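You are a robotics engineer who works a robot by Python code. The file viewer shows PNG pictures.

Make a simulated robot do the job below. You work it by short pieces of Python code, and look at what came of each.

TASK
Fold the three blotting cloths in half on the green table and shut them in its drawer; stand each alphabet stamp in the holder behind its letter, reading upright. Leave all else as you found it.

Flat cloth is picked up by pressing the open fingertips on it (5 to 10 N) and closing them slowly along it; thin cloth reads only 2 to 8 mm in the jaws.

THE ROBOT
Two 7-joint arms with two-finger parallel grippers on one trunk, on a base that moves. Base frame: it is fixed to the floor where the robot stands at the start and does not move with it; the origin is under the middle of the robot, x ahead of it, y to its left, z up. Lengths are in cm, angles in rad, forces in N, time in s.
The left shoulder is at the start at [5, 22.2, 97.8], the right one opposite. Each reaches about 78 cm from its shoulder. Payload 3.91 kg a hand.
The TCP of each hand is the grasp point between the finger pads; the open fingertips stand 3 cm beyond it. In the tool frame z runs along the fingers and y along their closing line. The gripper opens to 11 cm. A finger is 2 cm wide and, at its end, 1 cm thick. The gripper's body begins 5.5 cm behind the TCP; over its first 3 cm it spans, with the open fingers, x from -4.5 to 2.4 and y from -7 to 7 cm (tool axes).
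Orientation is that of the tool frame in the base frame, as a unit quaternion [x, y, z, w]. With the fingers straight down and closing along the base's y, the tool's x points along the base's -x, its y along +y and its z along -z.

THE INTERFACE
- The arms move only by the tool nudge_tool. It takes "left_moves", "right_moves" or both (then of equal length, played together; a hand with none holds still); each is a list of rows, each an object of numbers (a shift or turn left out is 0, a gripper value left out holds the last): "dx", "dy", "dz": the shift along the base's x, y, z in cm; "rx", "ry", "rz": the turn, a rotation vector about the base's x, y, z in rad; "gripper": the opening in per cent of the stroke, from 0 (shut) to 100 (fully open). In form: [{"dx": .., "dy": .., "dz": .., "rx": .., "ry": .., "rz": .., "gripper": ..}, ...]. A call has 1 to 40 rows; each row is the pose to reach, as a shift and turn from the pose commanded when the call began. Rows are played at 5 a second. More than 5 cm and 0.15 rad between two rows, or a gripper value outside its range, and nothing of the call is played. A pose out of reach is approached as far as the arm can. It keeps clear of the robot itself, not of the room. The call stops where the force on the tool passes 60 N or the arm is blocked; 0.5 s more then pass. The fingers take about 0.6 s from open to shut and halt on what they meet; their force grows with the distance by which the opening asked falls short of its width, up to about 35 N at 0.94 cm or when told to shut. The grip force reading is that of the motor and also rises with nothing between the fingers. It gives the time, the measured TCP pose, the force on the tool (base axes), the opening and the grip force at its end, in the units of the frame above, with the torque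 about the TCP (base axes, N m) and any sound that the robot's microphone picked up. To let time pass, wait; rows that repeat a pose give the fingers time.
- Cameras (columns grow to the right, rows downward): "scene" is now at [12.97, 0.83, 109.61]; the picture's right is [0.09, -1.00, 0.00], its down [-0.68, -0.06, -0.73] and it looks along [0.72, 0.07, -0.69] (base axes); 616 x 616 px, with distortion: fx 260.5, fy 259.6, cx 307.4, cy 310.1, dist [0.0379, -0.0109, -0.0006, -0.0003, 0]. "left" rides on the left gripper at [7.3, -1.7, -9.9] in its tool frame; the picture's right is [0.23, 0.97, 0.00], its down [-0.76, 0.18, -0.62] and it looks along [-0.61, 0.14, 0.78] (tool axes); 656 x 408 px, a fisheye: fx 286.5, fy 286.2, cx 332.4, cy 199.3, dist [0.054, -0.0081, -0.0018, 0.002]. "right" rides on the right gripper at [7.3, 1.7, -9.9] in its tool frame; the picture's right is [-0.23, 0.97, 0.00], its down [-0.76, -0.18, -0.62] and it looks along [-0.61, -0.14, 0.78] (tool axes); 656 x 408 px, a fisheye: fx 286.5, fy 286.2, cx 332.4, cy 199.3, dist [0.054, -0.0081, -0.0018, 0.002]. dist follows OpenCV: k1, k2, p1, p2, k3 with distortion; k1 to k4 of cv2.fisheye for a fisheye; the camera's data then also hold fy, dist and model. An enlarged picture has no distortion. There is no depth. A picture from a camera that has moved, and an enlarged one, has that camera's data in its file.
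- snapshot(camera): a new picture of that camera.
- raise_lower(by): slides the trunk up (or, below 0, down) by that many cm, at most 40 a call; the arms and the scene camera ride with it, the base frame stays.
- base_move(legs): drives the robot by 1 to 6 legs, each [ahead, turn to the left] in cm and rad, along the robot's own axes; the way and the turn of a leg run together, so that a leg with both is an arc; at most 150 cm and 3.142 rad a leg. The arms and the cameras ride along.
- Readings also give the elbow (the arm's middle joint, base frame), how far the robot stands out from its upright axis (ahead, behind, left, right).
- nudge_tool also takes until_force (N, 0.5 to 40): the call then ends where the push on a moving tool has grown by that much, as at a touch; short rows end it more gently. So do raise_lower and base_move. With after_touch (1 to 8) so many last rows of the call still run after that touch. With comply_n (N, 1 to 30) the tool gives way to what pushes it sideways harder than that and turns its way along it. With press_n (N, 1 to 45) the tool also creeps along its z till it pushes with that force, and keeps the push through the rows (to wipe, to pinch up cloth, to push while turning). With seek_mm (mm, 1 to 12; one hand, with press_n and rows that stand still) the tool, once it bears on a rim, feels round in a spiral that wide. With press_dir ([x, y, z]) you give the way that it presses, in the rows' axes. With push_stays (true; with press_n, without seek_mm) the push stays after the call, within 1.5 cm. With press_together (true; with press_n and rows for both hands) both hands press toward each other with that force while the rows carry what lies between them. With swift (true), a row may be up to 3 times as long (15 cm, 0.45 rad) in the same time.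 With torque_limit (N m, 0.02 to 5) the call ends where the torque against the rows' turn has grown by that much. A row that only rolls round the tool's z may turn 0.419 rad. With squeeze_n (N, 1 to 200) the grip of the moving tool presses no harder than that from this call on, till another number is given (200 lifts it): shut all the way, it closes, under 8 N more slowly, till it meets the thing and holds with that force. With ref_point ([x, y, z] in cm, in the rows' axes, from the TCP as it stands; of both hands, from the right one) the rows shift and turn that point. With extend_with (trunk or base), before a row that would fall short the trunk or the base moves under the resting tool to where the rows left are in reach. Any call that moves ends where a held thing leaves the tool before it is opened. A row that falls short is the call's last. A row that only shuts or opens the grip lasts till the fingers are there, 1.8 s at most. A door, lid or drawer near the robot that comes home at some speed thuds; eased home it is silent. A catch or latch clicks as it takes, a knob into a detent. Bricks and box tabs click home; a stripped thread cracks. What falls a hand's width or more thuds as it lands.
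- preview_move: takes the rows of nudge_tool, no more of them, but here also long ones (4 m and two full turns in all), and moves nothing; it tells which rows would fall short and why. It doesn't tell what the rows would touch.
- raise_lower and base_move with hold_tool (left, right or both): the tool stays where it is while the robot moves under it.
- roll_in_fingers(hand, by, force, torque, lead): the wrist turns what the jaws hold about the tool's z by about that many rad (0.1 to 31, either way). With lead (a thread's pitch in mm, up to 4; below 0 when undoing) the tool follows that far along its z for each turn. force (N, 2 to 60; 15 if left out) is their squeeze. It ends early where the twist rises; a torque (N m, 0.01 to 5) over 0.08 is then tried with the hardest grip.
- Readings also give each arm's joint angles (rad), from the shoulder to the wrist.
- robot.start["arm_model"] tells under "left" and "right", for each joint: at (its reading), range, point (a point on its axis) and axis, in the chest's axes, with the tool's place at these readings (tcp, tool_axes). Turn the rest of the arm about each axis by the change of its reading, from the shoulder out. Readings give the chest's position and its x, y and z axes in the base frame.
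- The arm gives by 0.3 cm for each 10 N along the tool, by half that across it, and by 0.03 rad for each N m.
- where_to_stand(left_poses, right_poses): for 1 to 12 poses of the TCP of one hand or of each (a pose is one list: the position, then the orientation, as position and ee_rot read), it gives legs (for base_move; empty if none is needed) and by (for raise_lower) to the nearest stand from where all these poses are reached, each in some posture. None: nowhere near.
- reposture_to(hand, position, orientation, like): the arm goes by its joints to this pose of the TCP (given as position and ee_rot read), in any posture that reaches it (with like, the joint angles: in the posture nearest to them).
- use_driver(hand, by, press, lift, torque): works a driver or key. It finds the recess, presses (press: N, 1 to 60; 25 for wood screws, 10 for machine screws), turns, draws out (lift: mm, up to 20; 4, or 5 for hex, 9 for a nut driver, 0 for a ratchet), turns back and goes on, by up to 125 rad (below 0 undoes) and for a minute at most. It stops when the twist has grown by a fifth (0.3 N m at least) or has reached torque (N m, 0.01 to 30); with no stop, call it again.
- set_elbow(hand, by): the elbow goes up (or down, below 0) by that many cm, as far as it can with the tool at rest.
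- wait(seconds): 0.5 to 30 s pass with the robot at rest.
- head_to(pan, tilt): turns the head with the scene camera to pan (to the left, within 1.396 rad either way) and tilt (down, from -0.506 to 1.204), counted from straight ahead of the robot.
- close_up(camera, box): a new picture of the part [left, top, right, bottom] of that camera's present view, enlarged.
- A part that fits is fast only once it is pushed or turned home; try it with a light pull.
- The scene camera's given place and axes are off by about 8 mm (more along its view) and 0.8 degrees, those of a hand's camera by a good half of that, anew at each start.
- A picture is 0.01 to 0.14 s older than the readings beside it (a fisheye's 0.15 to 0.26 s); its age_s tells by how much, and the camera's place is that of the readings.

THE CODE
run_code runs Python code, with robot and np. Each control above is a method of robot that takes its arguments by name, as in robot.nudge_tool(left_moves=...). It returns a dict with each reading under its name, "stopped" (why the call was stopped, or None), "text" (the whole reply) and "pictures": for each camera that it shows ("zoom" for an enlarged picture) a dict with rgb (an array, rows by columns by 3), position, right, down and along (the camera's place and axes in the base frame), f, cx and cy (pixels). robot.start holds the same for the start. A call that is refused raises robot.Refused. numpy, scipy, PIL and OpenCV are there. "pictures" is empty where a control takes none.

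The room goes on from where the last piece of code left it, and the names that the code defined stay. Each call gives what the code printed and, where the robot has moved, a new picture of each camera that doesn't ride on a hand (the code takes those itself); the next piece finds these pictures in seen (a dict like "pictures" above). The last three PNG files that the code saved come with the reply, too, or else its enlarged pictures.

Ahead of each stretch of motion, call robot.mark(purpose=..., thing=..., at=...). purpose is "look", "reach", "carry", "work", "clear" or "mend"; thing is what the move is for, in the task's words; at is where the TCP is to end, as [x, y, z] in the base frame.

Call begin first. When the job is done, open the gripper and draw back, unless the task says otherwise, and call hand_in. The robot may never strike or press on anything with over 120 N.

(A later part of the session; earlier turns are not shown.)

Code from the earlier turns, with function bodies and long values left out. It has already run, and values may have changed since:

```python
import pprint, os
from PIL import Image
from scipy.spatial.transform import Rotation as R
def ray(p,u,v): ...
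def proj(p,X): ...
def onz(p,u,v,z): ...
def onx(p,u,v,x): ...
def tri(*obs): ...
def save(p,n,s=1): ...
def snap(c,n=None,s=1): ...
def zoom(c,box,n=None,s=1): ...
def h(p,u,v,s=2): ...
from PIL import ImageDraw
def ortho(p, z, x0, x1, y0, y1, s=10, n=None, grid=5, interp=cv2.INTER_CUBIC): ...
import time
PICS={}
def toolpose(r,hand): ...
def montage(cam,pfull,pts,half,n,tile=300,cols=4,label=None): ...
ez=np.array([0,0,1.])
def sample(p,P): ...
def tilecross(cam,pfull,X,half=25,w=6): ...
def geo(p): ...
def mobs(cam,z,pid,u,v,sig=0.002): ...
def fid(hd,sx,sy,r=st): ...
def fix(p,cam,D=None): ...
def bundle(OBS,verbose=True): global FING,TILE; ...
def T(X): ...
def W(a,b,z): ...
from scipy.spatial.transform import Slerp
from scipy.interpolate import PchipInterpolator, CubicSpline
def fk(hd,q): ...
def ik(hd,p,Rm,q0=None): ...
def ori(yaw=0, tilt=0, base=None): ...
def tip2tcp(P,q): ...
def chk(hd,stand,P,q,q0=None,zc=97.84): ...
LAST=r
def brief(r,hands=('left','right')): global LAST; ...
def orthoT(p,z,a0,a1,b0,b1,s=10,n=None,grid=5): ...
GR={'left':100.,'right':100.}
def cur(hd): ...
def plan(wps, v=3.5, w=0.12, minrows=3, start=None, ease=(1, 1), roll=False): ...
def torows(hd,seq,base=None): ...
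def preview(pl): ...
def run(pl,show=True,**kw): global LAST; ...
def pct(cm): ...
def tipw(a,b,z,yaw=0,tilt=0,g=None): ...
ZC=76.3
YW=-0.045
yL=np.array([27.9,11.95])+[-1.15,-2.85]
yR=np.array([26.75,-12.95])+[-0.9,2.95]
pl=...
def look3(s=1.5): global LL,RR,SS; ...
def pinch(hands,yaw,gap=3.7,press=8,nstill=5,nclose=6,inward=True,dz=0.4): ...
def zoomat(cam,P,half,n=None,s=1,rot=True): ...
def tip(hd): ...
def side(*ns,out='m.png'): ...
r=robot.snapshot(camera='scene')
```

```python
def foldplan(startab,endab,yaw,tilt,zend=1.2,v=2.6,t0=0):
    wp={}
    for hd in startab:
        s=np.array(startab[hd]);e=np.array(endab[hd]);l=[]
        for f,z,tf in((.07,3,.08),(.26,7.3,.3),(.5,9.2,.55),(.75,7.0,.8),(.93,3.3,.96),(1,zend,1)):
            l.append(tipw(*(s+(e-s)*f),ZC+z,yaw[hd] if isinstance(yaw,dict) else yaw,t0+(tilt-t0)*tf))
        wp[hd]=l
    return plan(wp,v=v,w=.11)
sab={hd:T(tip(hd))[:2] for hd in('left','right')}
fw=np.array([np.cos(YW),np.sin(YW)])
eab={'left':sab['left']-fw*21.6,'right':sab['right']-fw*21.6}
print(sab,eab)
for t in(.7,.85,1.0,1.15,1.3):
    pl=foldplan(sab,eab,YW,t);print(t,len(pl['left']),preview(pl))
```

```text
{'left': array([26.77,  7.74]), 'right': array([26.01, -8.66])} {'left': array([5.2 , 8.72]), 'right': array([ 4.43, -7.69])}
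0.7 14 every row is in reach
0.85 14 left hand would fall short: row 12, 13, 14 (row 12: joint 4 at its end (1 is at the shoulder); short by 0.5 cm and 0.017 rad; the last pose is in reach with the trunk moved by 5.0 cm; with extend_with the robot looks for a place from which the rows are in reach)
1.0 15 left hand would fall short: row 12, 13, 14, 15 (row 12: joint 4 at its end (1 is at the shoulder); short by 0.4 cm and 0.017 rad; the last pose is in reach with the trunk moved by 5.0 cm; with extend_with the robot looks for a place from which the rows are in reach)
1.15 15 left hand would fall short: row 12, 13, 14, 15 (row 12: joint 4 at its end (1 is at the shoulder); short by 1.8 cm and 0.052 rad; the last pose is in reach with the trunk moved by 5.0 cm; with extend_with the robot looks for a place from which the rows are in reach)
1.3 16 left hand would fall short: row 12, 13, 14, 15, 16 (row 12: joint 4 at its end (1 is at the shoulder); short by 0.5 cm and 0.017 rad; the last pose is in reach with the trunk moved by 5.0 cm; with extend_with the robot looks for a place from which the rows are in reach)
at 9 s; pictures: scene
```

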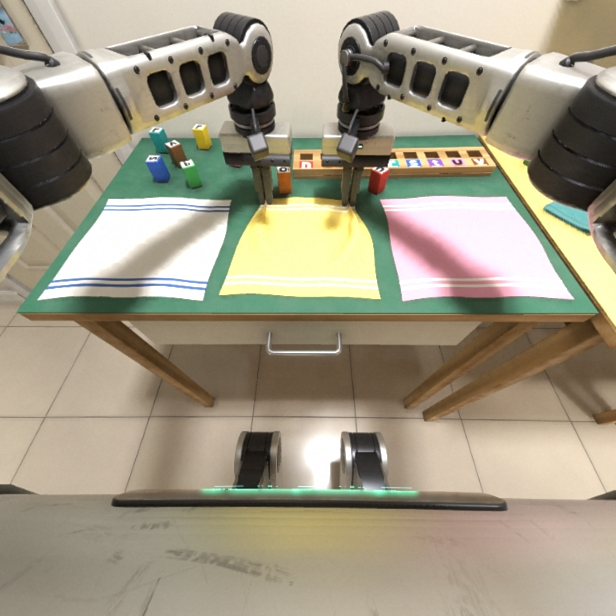

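```python
def arc(sab,eab,yaw,pts,v=2.6,ease=(1,1)):
    wp={}
    for hd in sab:
        s=np.array(sab[hd]);e=np.array(eab[hd])
        wp[hd]=[tipw(*(s+(e-s)*f),ZC+z,yaw[hd] if isinstance(yaw,dict) else yaw,t) for f,z,t in pts]
    return plan(wp,v=v,w=.11,ease=ease)
pl=arc(sab,eab,YW,[(.07,3,.06),(.25,7.0,.28),(.42,8.8,.5)])
print(preview(pl))
robot.mark(purpose='work',thing='yellow blotting cloth',at=list(pl['left'][-1][0]))
r=run(pl);look3()
zoomat('left',tip('left'),90,'t1.png');zoomat('right',tip('right'),90,'t2.png');side('t1.png','t2.png')
```

```text
every row is in reach
t 10.7 stopped None
left tcpT [16.23  7.96 87.31] tipT [17.65  7.86 84.67] F [0.2, -0.1, -0.7] gap 0.23 gf 35.1 q [ 1.77  0.59 -1.59  1.91  1.28 -1.44  1.29]
right tcpT [15.48 -7.87 87.19] tipT [16.9  -7.9  84.55] F [3.1, -0.7, -2.2] gap 0.23 gf 34.8 q [ 1.75  0.49 -1.57  1.89 -1.89  1.53 -1.7 ]
chestT [-32.13  -1.24  97.88] phi -0.0 [30.19, 1.34, 0.103]
at 11 s; pictures: scene, h.png, m.png
```

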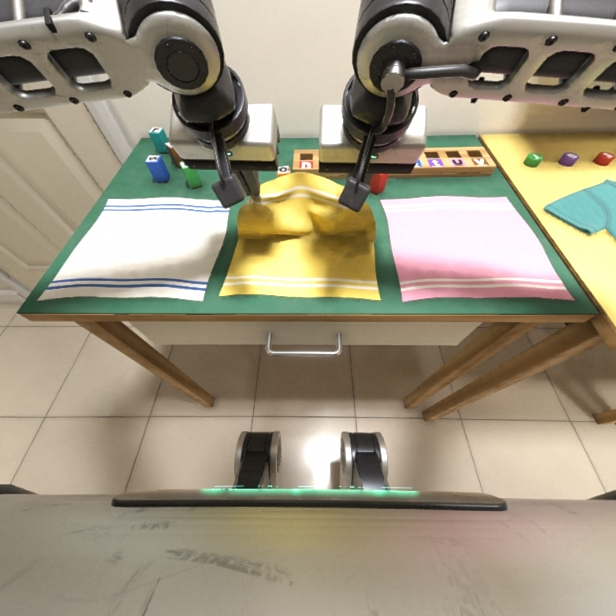

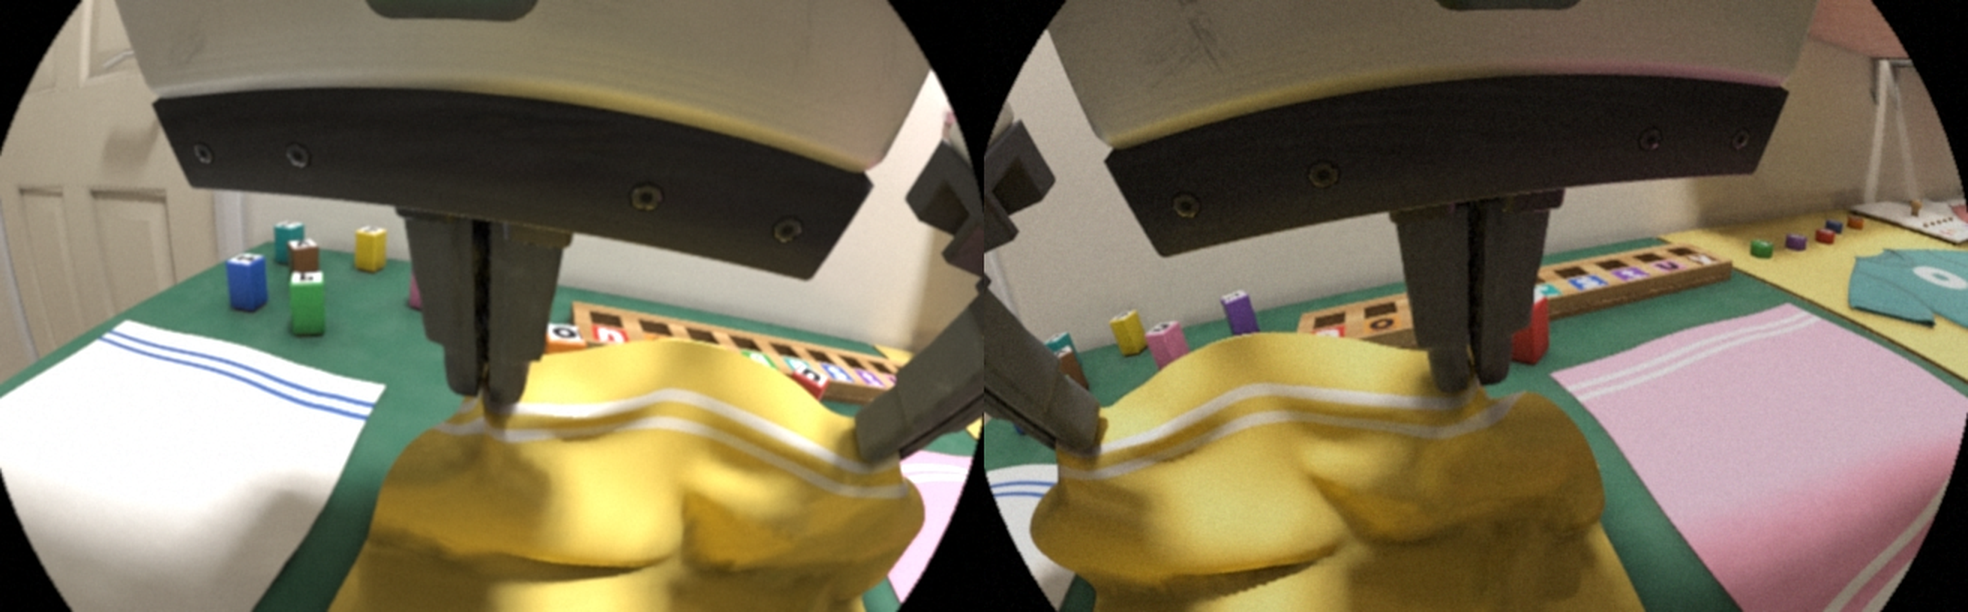

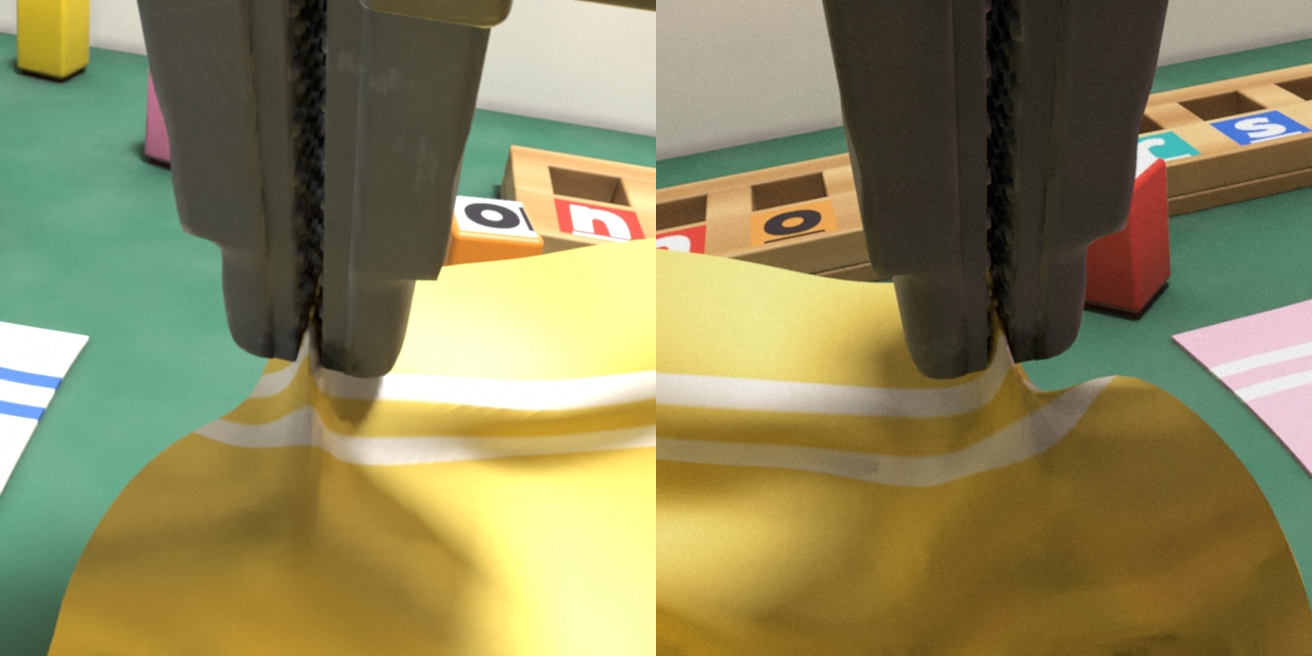

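```python
r=robot.base_move(legs=[[-7,0]]);brief(r)
eab={'left':np.array([4.9,9.1]),'right':np.array([4.1,-7.9])}
s2={hd:T(tip(hd))[:2] for hd in('left','right')}
pl=arc(s2,eab,YW,[(.55,5.6,.9),(.95,2.6,1.15)])
print(preview(pl))
robot.mark(purpose='work',thing='yellow blotting cloth',at=list(pl['left'][-1][0]))
r=run(pl);look3()
zoomat('scene',W(10,0,77),95,'m.png',1.5)
```

```text
t 12.4 stopped None
left tcpT [ 9.14  7.96 87.3 ] tipT [10.56  7.86 84.66] F [0.2, 2.1, -1.6] gap 0.23 gf 34.9 q [ 1.77  0.59 -1.59  1.91  1.28 -1.44  1.29]
right tcpT [ 8.37 -7.88 87.18] tipT [ 9.79 -7.92 84.54] F [0.7, 0.8, -1.6] gap 0.23 gf 35.4 q [ 1.75  0.49 -1.57  1.89 -1.88  1.53 -1.7 ]
chestT [-39.24  -1.26  97.88] phi -0.0 [23.27, 0.76, 0.109]
every row is in reach
t 14.8 stopped None
left tcpT [ 2.38  9.15 80.15] tipT [ 5.11  9.03 78.91] F [0.1, 2.4, -1.4] gap 0.23 gf 35.2 q [ 1.53  0.63 -1.99  2.42  0.11 -1.66  1.91]
right tcpT [ 1.6  -7.75 80.13] tipT [ 4.34 -7.87 78.91] F [4.8, 0.2, -1.8] gap 0.23 gf 35.0 q [ 1.69  0.31 -2.1   2.33 -2.79  1.81 -0.94]
chestT [-39.27  -1.26  97.92] phi -0.0 [23.24, 0.76, 0.109]
at 15 s; pictures: scene, h.png, m.png
```

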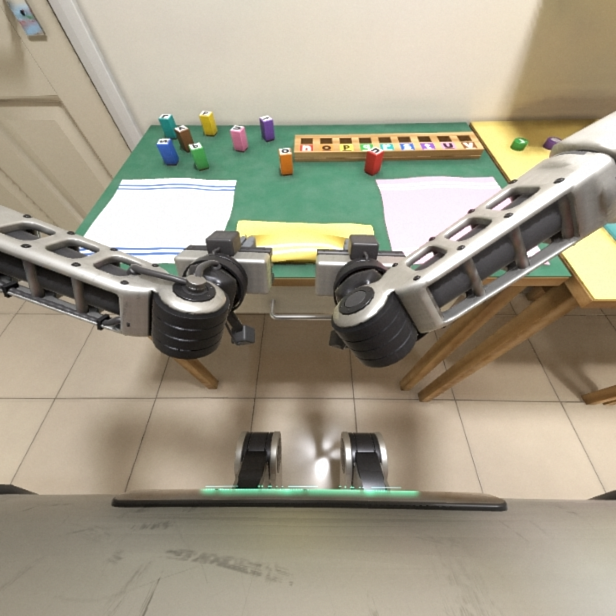

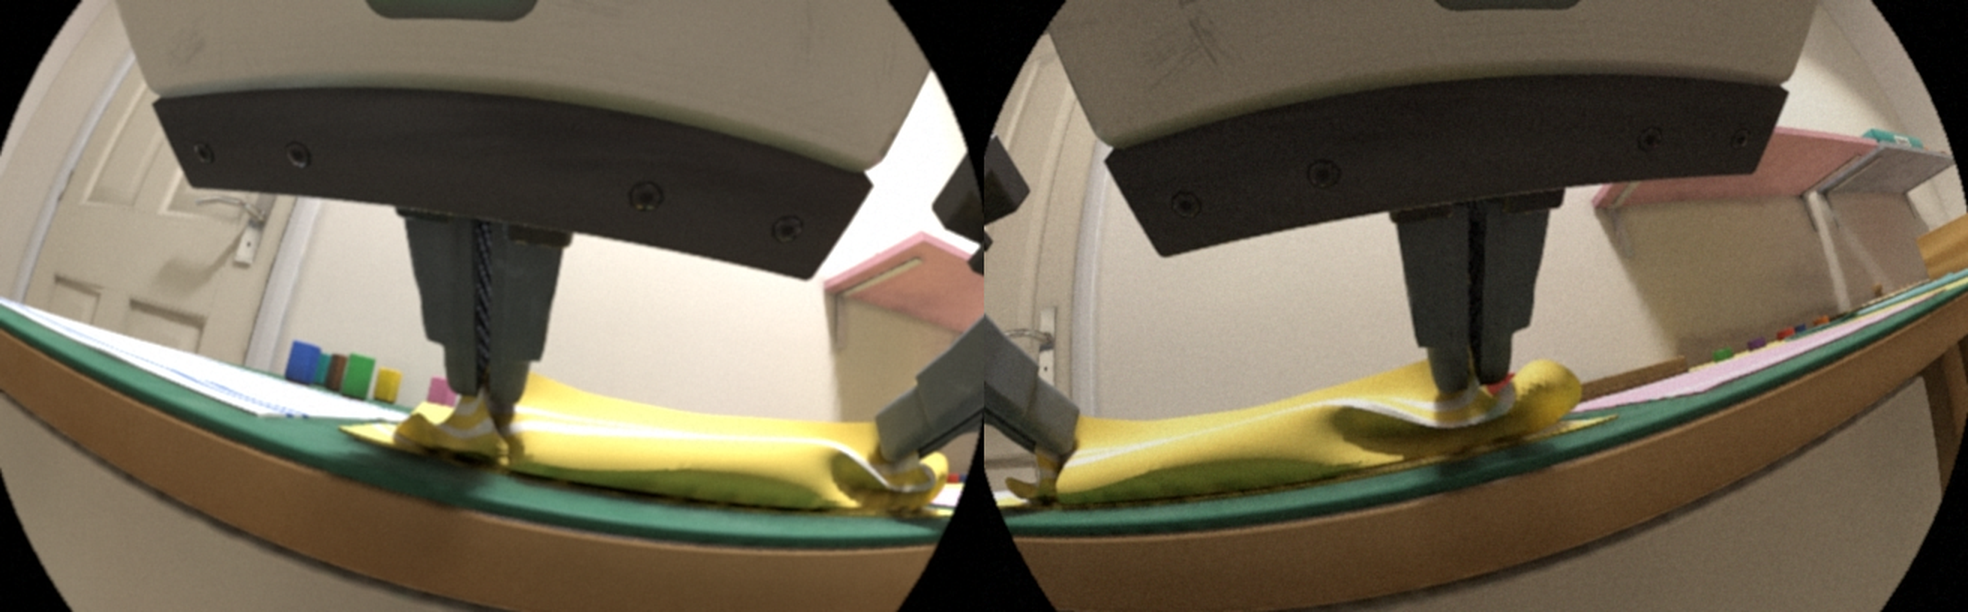

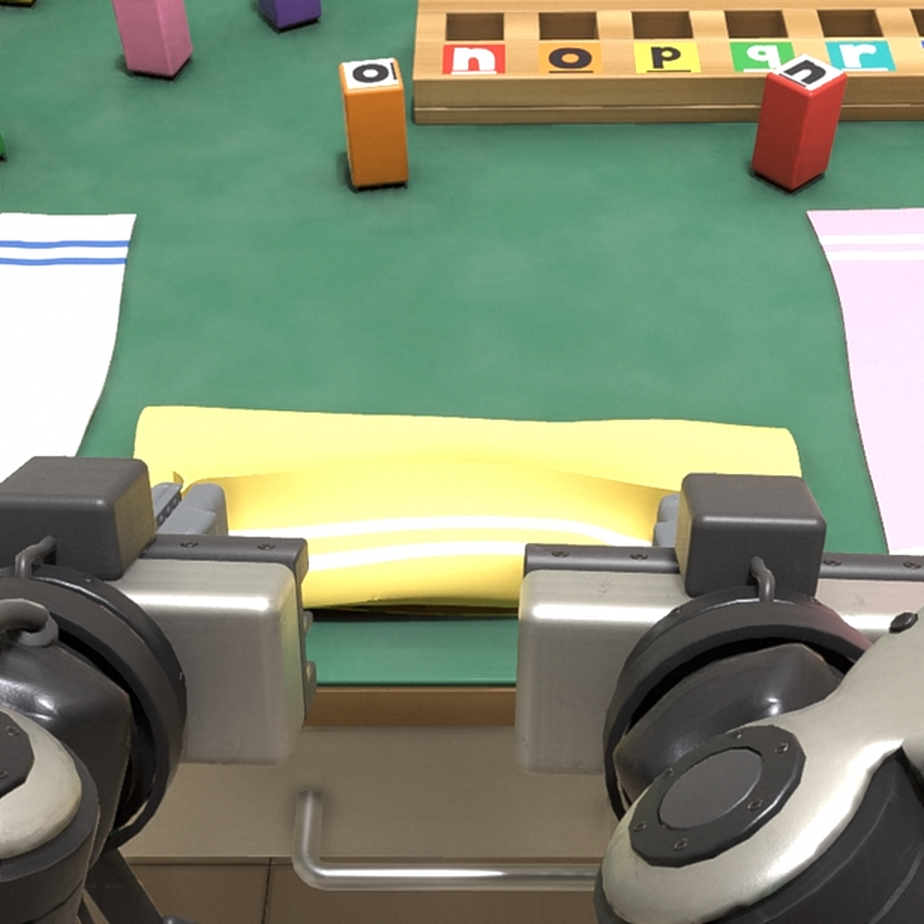

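```python
zz=zoomat('scene',W(10,0,77),95)
for u,v in((150,407),(460,418),(785,429)):
    print([T(onz(*h(zz,u,v,1.5),z)) for z in (76.8,77.5,78.2)])
print('near edge',T(onz(*h(zz,460,615,1.5),76.2)))
zoomat('left',tip('left'),110,'t1.png');zoomat('right',tip('right'),110,'t2.png');side('t1.png','t2.png')
```

```text
[array([13.22, 12.17, 76.8 ]), array([12.33, 11.88, 77.5 ]), array([11.44, 11.58, 78.2 ])]
[array([12.49,  0.11, 76.8 ]), array([11.62,  0.08, 77.5 ]), array([10.75,  0.04, 78.2 ])]
[array([ 11.77, -12.23,  76.8 ]), array([ 10.92, -12.  ,  77.5 ]), array([ 10.06, -11.76,  78.2 ])]
near edge [ 2.88 -0.04 76.2 ]
at 15 s; pictures: m.png
```

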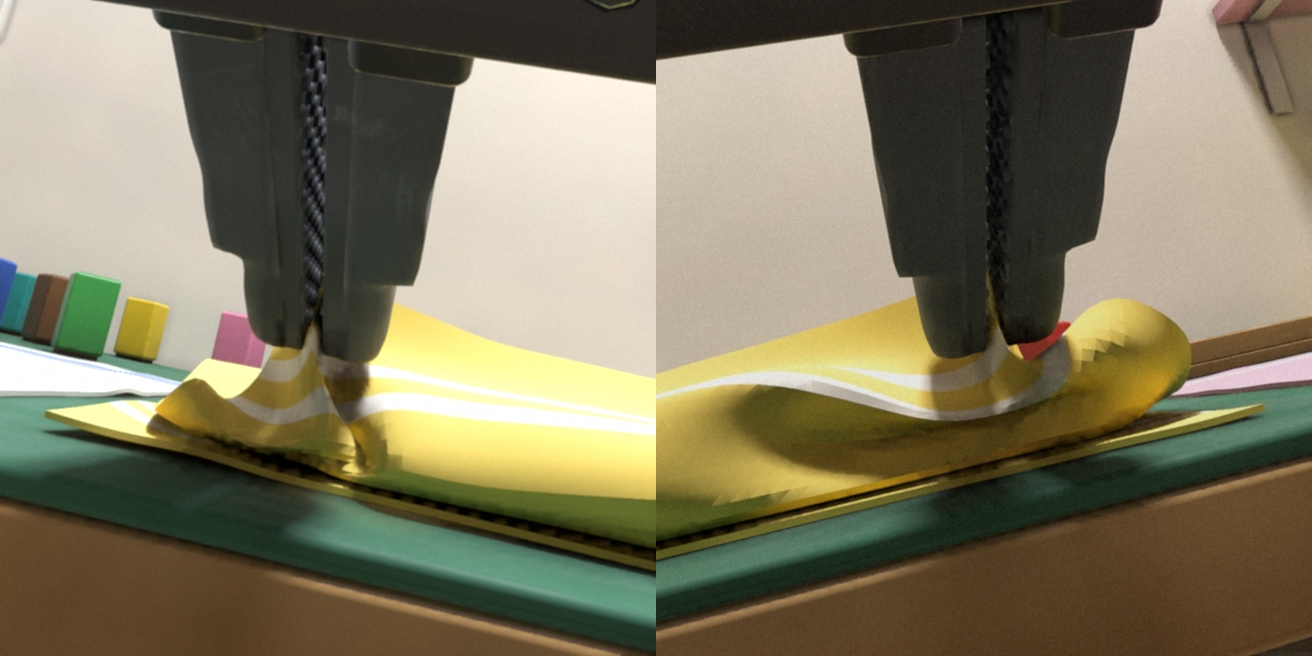

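```python
from scipy.optimize import minimize
class Strip:
    # chain from the jaws' exit corner; units: cm, weight per length 1
    def __init__(s,L,p,ang,c=1.5,mu=.8,N=36):
        s.N=N;s.ds=L/N;s.B=c**3;s.mu=mu;s.th=np.full(N,ang,float);s.p=np.array(p,float);s.X=s.pos(s.th,s.p);s.Fn=np.full(N,s.ds);s.k=300.
    def pos(s,th,p): return p+np.cumsum(s.ds*np.stack([np.cos(th),np.sin(th)],1),0)
    def step(s,p,ang):
        X0=s.X;N=s.N;ds=s.ds;eps=.004
        D=np.eye(N)-np.eye(N,k=-1);wgt=np.ones(N);wgt[0]=2;Hb=s.B/ds*D.T@(wgt[:,None]*D);Lt=np.tril(np.ones((N,N)))
        th=s.th.copy()
        def E(th,full=False):
            X=s.pos(th,p);d=np.diff(np.r_[ang,th]);pen=np.minimum(X[:,1],0);dx=X[:,0]-X0[:,0];sl=np.sqrt(dx*dx+eps**2);dz=X[:,1]-X0[:,1]
            e=.5*s.B/ds*(wgt*d*d).sum()+ds*X[:,1].sum()+.5*s.k*(pen**2).sum()+s.mu*(s.Fn*sl).sum()+.5*.05*(dx@dx+dz@dz)
            if not full: return e
            fx=s.mu*s.Fn*dx/sl+.05*dx;fz=ds+s.k*pen+.05*dz
            Jx=Lt*(-ds*np.sin(th));Jz=Lt*(ds*np.cos(th))
            g=s.B/ds*D.T@(wgt*d)+Jx.T@fx+Jz.T@fz
            H=Hb+Jx.T@((s.mu*s.Fn/sl+.05)[:,None]*Jx)+Jz.T@((s.k*(pen<0)+.05)[:,None]*Jz)
            return e,g,H
        for it in range(60):
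            e,g,H=E(th,True);st_=-np.linalg.solve(H,g);al=1
            while E(th+al*st_)>e and al>1e-4: al*=.5
            th+=al*st_
            if np.abs(al*st_).max()<2e-4: break
        s.th=th;s.p=np.array(p);s.X=s.pos(th,p);s.Fn=.5*s.Fn+.5*(-s.k*np.minimum(s.X[:,1],0))
    def copy(s):
        import copy;return copy.deepcopy(s)
def drive(S,path,stepcm=.25):
    # path rows: tip a, tip height, tilt
    out=[]
    for A,B in zip(path[:-1],path[1:]):
        A=np.array(A,float);B=np.array(B,float);n=max(2,int(max(np.hypot(*(B-A)[:2])/stepcm,abs(B[2]-A[2])/.03)))
        for k in range(1,n+1):
            a,z,t=A+(B-A)*k/n;S.step(np.array([a-np.cos(t),max(0,z-np.sin(t))]),np.pi+t)
        out.append(np.vstack([S.p,S.X]))
    return out
def draw(sets,n,s=22):
    Wd=36*s;Hh=15*s;cols=2;I=Image.new('RGB',(Wd*cols,Hh*((len(sets)+1)//2)),'white');d=ImageDraw.Draw(I)
    for j,(name,shapes) in enumerate(sets):
        ox=(j%2)*Wd+4*s;oy=(j//2+1)*Hh-s
        for a in range(0,31,5): d.line([(ox+a*s,oy),(ox+a*s,oy-13*s)],fill=(220,220,220));d.text((ox+a*s,oy+2),str(a),fill=0)
        d.text((ox,oy-13*s),name,fill=0)
        for i,X in enumerate(shapes):
            col=(int(255*i/max(1,len(shapes)-1)),80,int(255-255*i/max(1,len(shapes)-1)))
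            d.line([(ox+x*s,oy-z*s) for x,z in X],fill=col,width=3 if i==len(shapes)-1 else 1)
    I.save(n)
first=[(26.4,0,0),(24.9,3,.06),(21,7,.28),(17.3,8.4,.5),(10.2,8.4,.5),(7,5.6,.9),(4.7,2.6,1.15)]
sets=[];SIM={}
t0=time.time()
for c in(1.0,1.4,1.8,2.3):
    S=Strip(23,(25.4,0),np.pi,c);o=drive(S,first);sets.append(('c=%g'%c,o));SIM[c]=S
print(time.time()-t0)
draw(sets,'m.png')
```

```text
5.903271913528442
at 15 s; pictures: m.png
```

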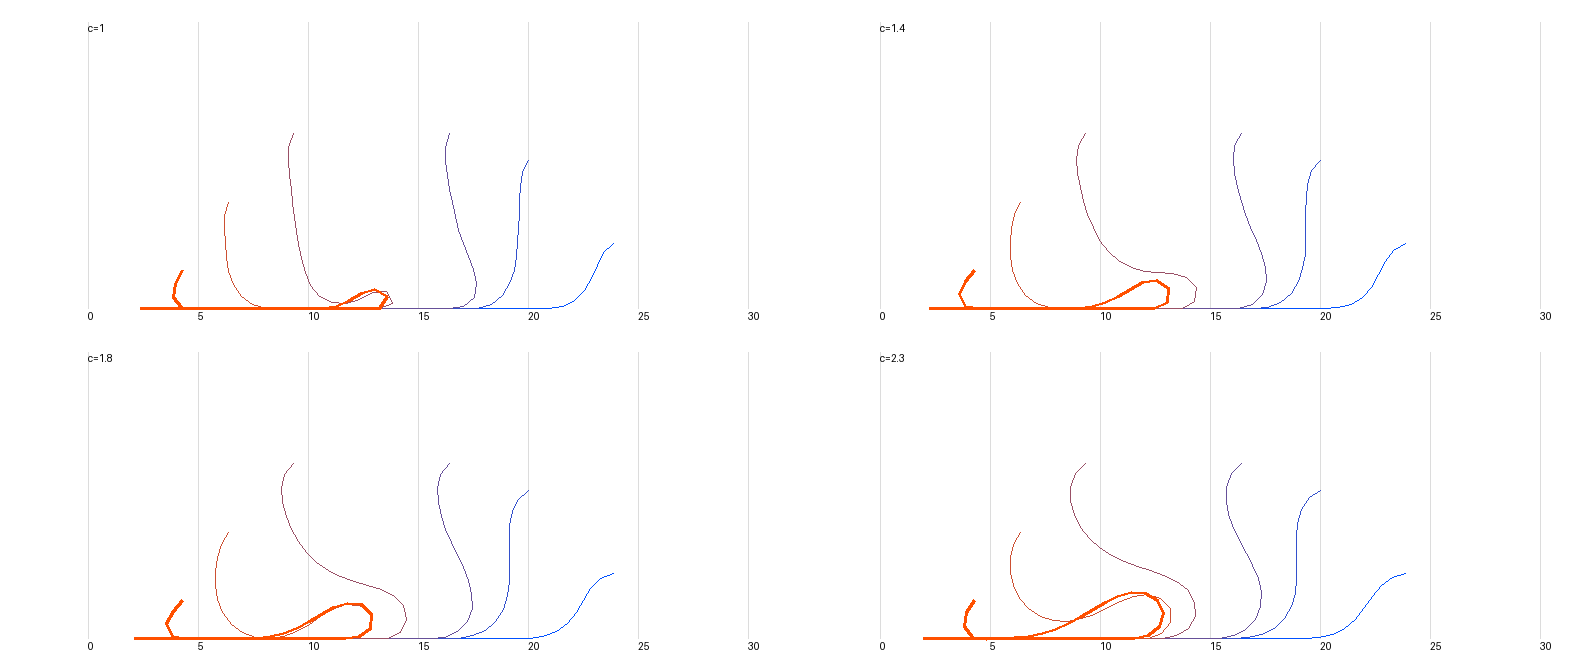

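```python
def topedge(S):
    X=np.vstack([S.p,S.X]);k=np.argmax(X[:,0]);idx=[i for i in range(k) if X[i,1]<.03]
    if not idx: return (np.nan,round(X[k,0],1),round(X[-1,0],1))
    i=idx[-1];return round(X[i,0]-i*S.ds-2,1),round(X[k,0],1),round(X[-1,0],1),round(idx[0]*S.ds+2,1)
cands={'mendA':[(4.7,2.6,1.15),(9,7.5,1.0),(14,11.5,.9),(18,9,.9),(15,5,1.0),(10,2.2,1.1),(5.6,1.3,1.15)],
       'mendB':[(4.7,2.6,1.15),(9,7.5,1.0),(14,11,.9),(17.5,9.5,.9),(13.5,5.5,1.0),(9.5,2.4,1.1),(5.6,1.3,1.15)]}
sets=[]
for nm,pth in cands.items():
    for c in(1.0,1.4,1.8,2.3):
        S=SIM[c].copy();o=drive(S,pth);print(nm,c,topedge(S))
        if c in(1.4,): sets.append((nm,o))
fresh={'fA':[(26.4,0,0),(24.5,3,.08),(21,6.5,.3),(17,8,.5),(12.5,5,.65),(8.5,2.2,.7),(5.4,1.0,.7)],
       'fB':[(26.4,0,0),(24.5,3,.08),(21,5.5,.3),(17,6.2,.5),(12.5,4.3,.65),(8.5,2.0,.7),(5.4,1.0,.7)],
       'fC':[(26.4,0,0),(24.5,3,.08),(21,6.5,.3),(17.5,8.5,.5),(13.5,5,.75),(9,2.2,.9),(5.6,1.2,.9)],
       'fD':[(26.4,0,0),(24.5,3,.08),(21,6.5,.3),(17.5,8.5,.5),(13.5,5,.75),(9,2.2,1.05),(5.6,1.3,1.15)]}
for nm,pth in fresh.items():
    for c in(1.0,1.4,1.8,2.3):
        S=Strip(23,(25.4,0),np.pi,c);o=drive(S,pth);print(nm,c,topedge(S))
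        if c in(1.4,): sets.append((nm,o))
draw(sets,'m.png')
```

```text
mendA 1.0 (np.float64(3.1), np.float64(15.0), np.float64(2.4), 2.6)
mendA 1.4 (np.float64(3.0), np.float64(14.7), np.float64(2.2), 2.6)
mendA 1.8 (np.float64(3.0), np.float64(14.5), np.float64(2.1), 2.6)
mendA 2.3 (np.float64(3.0), np.float64(14.2), np.float64(2.0), 2.6)
mendB 1.0 (np.float64(3.1), np.float64(15.0), np.float64(2.4), 2.6)
mendB 1.4 (np.float64(3.0), np.float64(14.7), np.float64(2.2), 2.6)
mendB 1.8 (np.float64(3.0), np.float64(14.5), np.float64(2.1), 2.6)
mendB 2.3 (np.float64(3.0), np.float64(14.2), np.float64(2.0), 2.6)
fA 1.0 (np.float64(2.5), np.float64(14.6), np.float64(2.4), 2.6)
fA 1.4 (np.float64(2.5), np.float64(14.4), np.float64(2.2), 2.6)
fA 1.8 (np.float64(2.5), np.float64(14.1), np.float64(2.0), 2.6)
fA 2.3 (np.float64(2.4), np.float64(13.8), np.float64(1.8), 2.6)
fB 1.0 (np.float64(2.5), np.float64(14.6), np.float64(2.4), 2.6)
fB 1.4 (np.float64(2.5), np.float64(14.4), np.float64(2.2), 2.6)
fB 1.8 (np.float64(2.5), np.float64(14.1), np.float64(2.0), 2.6)
fB 2.3 (np.float64(2.4), np.float64(13.9), np.float64(1.8), 2.6)
fC 1.0 (np.float64(2.8), np.float64(14.8), np.float64(2.4), 2.6)
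fC 1.4 (np.float64(2.8), np.float64(14.6), np.float64(2.2), 2.6)
fC 1.8 (np.float64(2.8), np.float64(14.3), np.float64(2.0), 2.6)
fC 2.3 (np.float64(2.7), np.float64(14.0), np.float64(1.8), 2.6)
fD 1.0 (np.float64(3.1), np.float64(15.0), np.float64(2.4), 2.6)
fD 1.4 (np.float64(3.0), np.float64(14.7), np.float64(2.2), 2.6)
fD 1.8 (np.float64(3.0), np.float64(14.4), np.float64(2.0), 2.6)
fD 2.3 (np.float64(3.0), np.float64(14.2), np.float64(1.8), 2.6)
at 15 s; pictures: m.png
```

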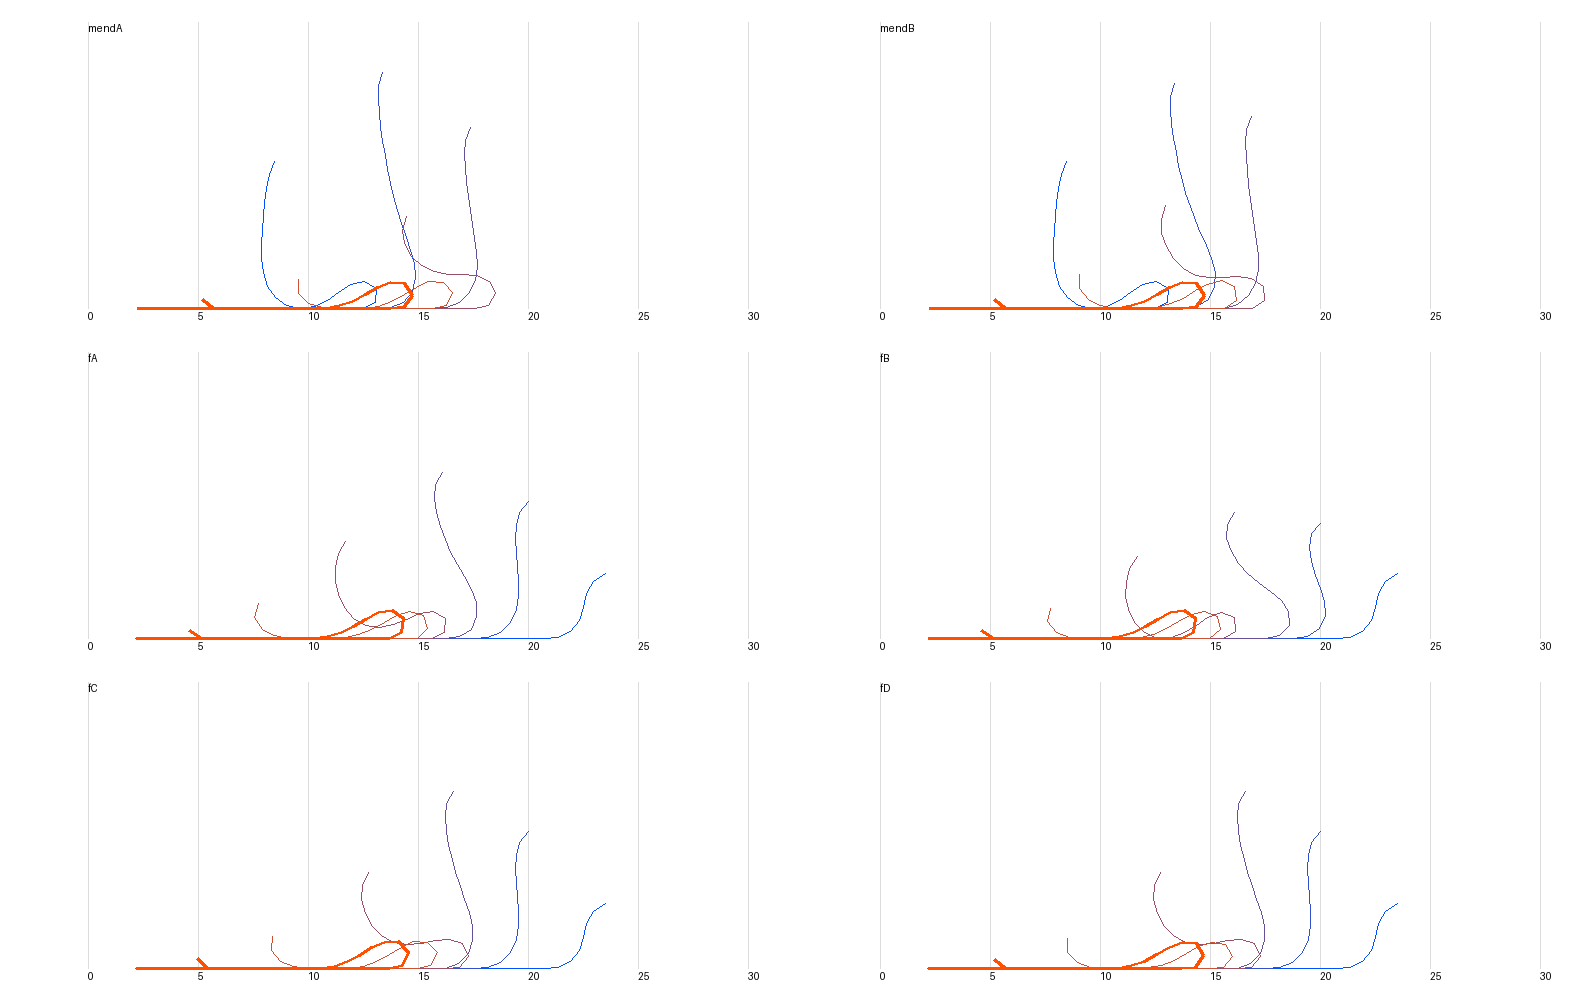

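```python
def clothpath(c0,yaw,half,pts,v=2.6,hyaw=None,ease=(1,1)):
    # c0: middle of near edge (a,b); pts: (distance from near edge, height, tilt[, half])
    fw=np.array([np.cos(yaw),np.sin(yaw)]);lf=np.array([-np.sin(yaw),np.cos(yaw)]);wp={}
    for hd,sg in(('left',1),('right',-1)):
        wp[hd]=[tipw(*(np.array(c0)+fw*p[0]+sg*lf*(p[3] if len(p)>3 else half)),ZC+p[1],yaw+(hyaw[hd] if hyaw else 0),p[2]) for p in pts]
    return plan(wp,v=v,w=.11,ease=ease)
Y0=(2.4,0.62)
pl=clothpath(Y0,YW,8.7,[(6.6,7.5,1.0,8.5),(11.6,11,.85,8.6),(15.3,9.3,.8),(11.3,5.2,.9),(7.3,2.2,1.0),(3.9,1.3,1.1)])
print(len(pl['left']),preview(pl))
robot.mark(purpose='mend',thing='yellow blotting cloth',at=list(pl['left'][-1][0]))
r=run(pl);look3()
zz=zoomat('scene',W(10,0,77),95,'m.png',1.5)
```

```text
15 every row is in reach
t 18.2 stopped None
left tcpT [ 4.04  9.26 78.93] tipT [ 6.71  9.13 77.58] F [0.7, -1.5, -2.2] gap 0.23 gf 34.4 q [ 1.5   0.66 -1.95  2.36  0.14 -1.58  1.86]
right tcpT [ 3.24 -8.11 78.99] tipT [ 5.91 -8.24 77.62] F [1.7, 2.3, -3.7] gap 0.23 gf 35.0 q [ 1.71  0.34 -2.11  2.28 -2.75  1.71 -0.96]
chestT [-39.27  -1.26  97.86] phi -0.0 [23.24, 0.76, 0.109]
at 19 s; pictures: scene, h.png, m.png
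```

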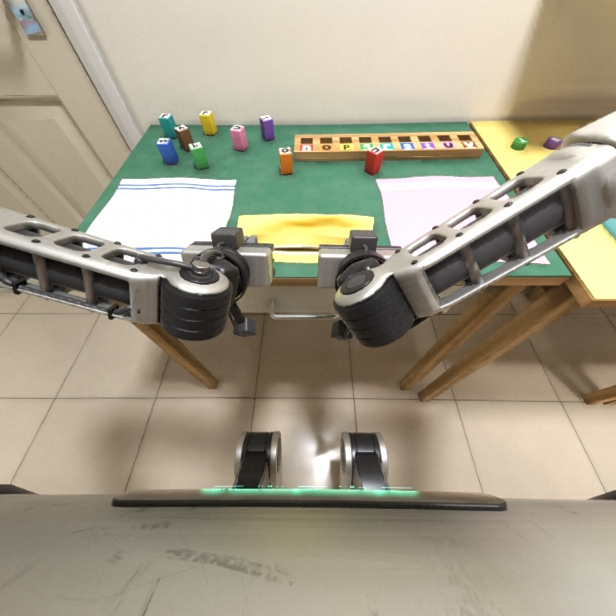

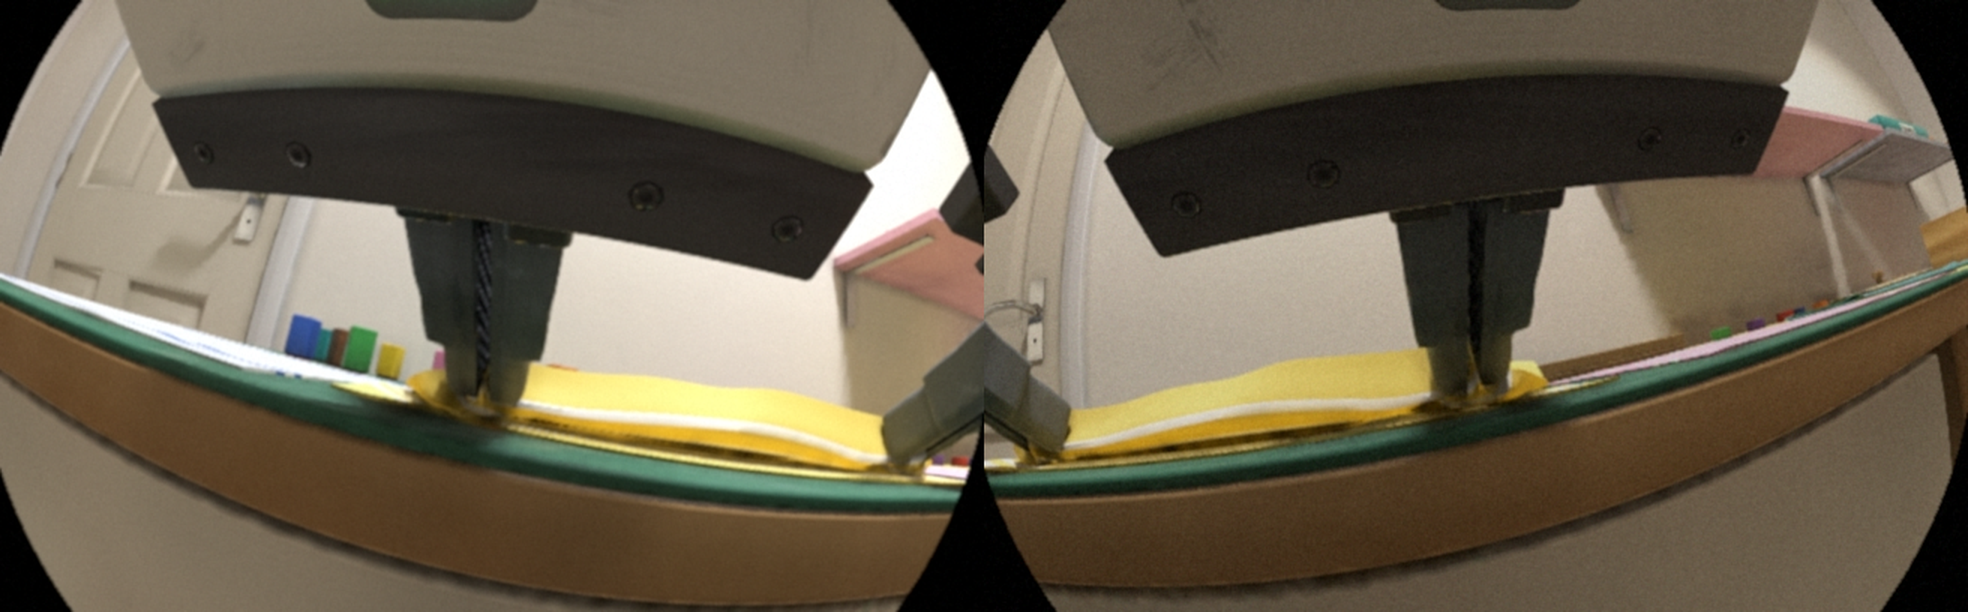

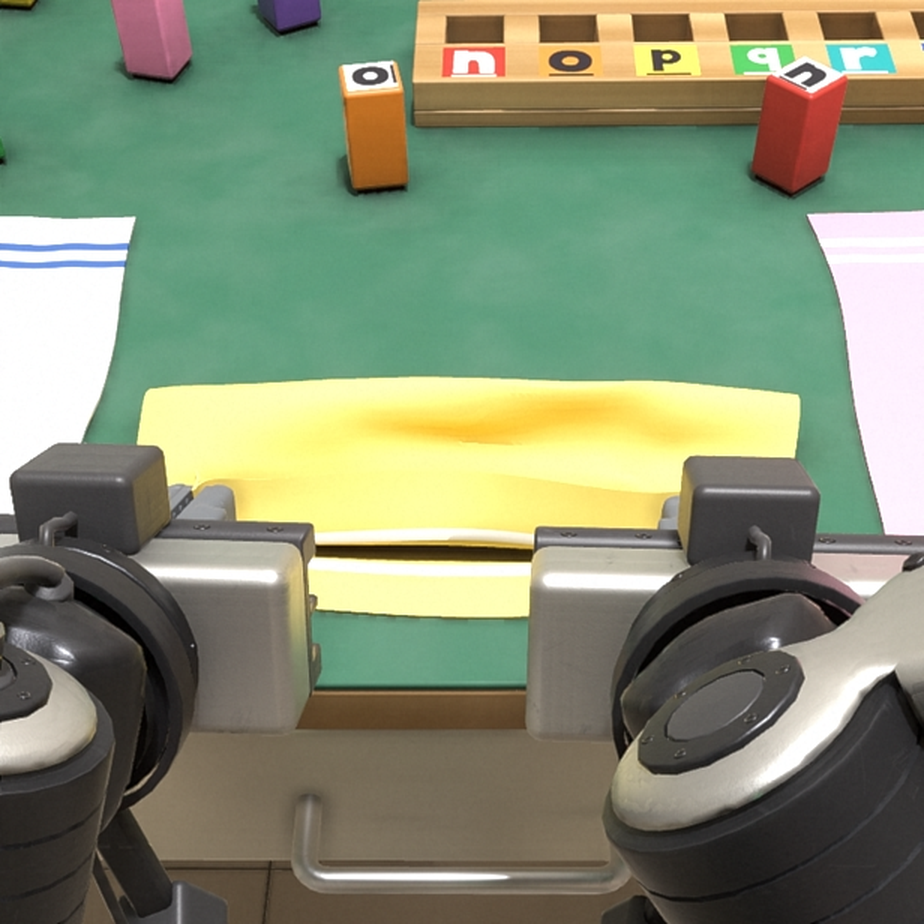

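```python
for u,v in((150,388),(460,378),(795,396)):
    print([T(onz(*h(zz,u,v,1.5),z)) for z in (76.8,77.5)])
print('near edge',T(onz(*h(zz,460,617,1.5),76.2)),'bottom stripe',T(onz(*h(zz,460,567,1.5),76.2)),'top stripe',T(onz(*h(zz,460,536,1.5),77.2)))
zoomat('left',tip('left'),100,'t1.png');zoomat('right',tip('right'),100,'t2.png');side('t1.png','t2.png')
```

```text
[array([14.58, 12.36, 76.8 ]), array([13.66, 12.06, 77.5 ])]
[array([15.1 ,  0.15, 76.8 ]), array([14.17,  0.12, 77.5 ])]
[array([ 13.91, -12.87,  76.8 ]), array([ 13.01, -12.62,  77.5 ])]
near edge [ 2.96 -0.04 76.2 ] bottom stripe [ 5.36  0.   76.2 ] top stripe [ 5.87 -0.02 77.2 ]
at 19 s; pictures: m.png
```

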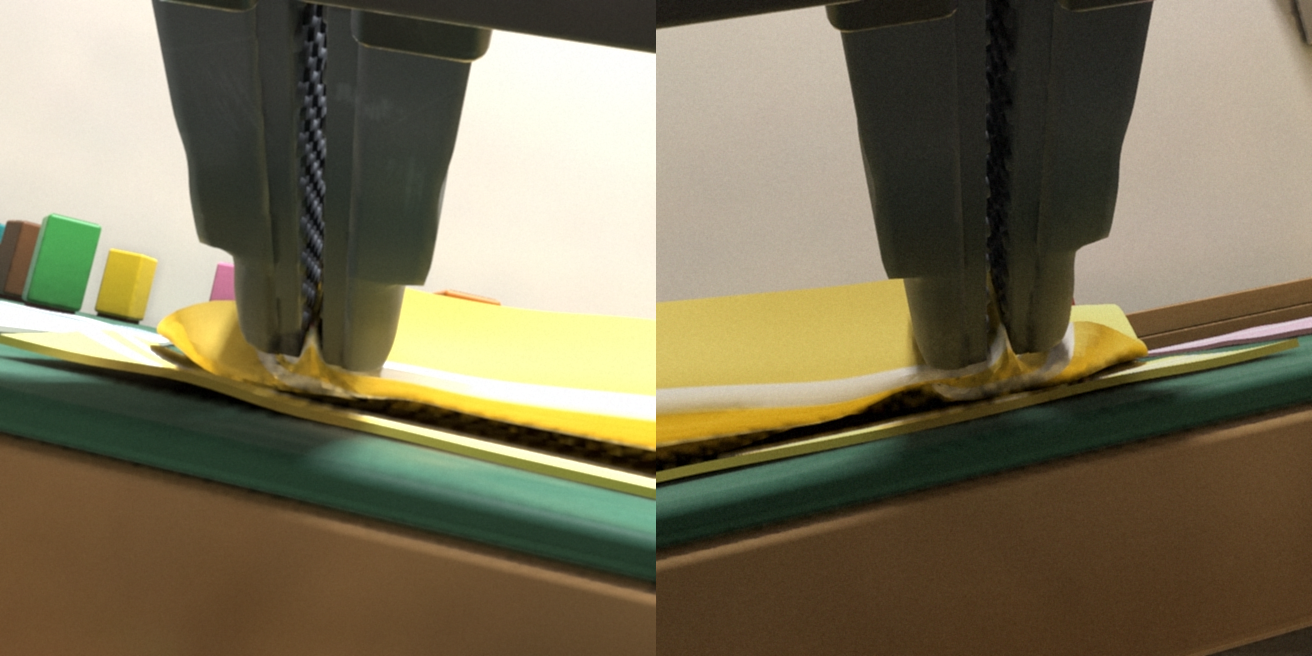

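```python
zw=zoomat('scene',W(27,28,76.2),70,'t1.png');zp=zoomat('scene',W(27,-28,76.2),70,'t2.png');side('t1.png','t2.png',out='a.png')
def release(hands,gap=3.6,back=4.5,up=1.5):
    wp={}
    for hd in hands:
        p,q=cur(hd);sg=1 if hd=='left' else -1;cy=q.apply([0,1,0])*sg;f=q.apply([0,0,1]);f[2]=0;f/=np.linalg.norm(f)
        wp[hd]=[(p+cy*gap*.22,q,pct(gap*.5)),(p+cy*gap*.44,q,pct(gap)),(p+cy*gap*.44,q,pct(gap)),(p+cy*gap*.44-f*1.0+ez*.3,q,pct(gap)),(p+cy*gap*.44-f*back*.6+ez*up*.6,q,pct(gap)),(p+cy*gap*.44-f*back+ez*up*1.6,q,pct(gap))]
    return wp
pl=release(['left','right'])
print(preview(pl))
robot.mark(purpose='clear',thing='yellow blotting cloth',at=list(pl['left'][-1][0]))
r=run(pl);look3()
zz=zoomat('scene',W(10,0,77),95,'m.png',1.5)
```

```text
left hand would fall short: row 6 (row 6: joint 4 at its end (1 is at the shoulder); short by 1.3 cm and 0.0 rad; the last pose is in reach with the trunk moved by 5.0 cm; with extend_with the robot looks for a place from which the rows are in reach)
t 20.4 stopped None
left tcpT [ 0.63 11.02 80.55] tipT [ 3.31 10.89 79.2 ] F [0.7, 2.0, -3.1] gap 3.63 gf 0.0 q [ 1.53  0.72 -1.97  2.51  0.14 -1.66  1.87]
right tcpT [-1.3  -9.51 81.35] tipT [ 1.37 -9.64 79.99] F [5.1, -0.1, -3.1] gap 3.63 gf 0.2 q [ 1.83  0.3  -2.14  2.47 -2.65  1.82 -0.83]
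chestT [-39.26  -1.26  97.83] phi -0.0 [23.24, 0.76, 0.109]
at 21 s; pictures: scene, a.png, h.png, m.png
```

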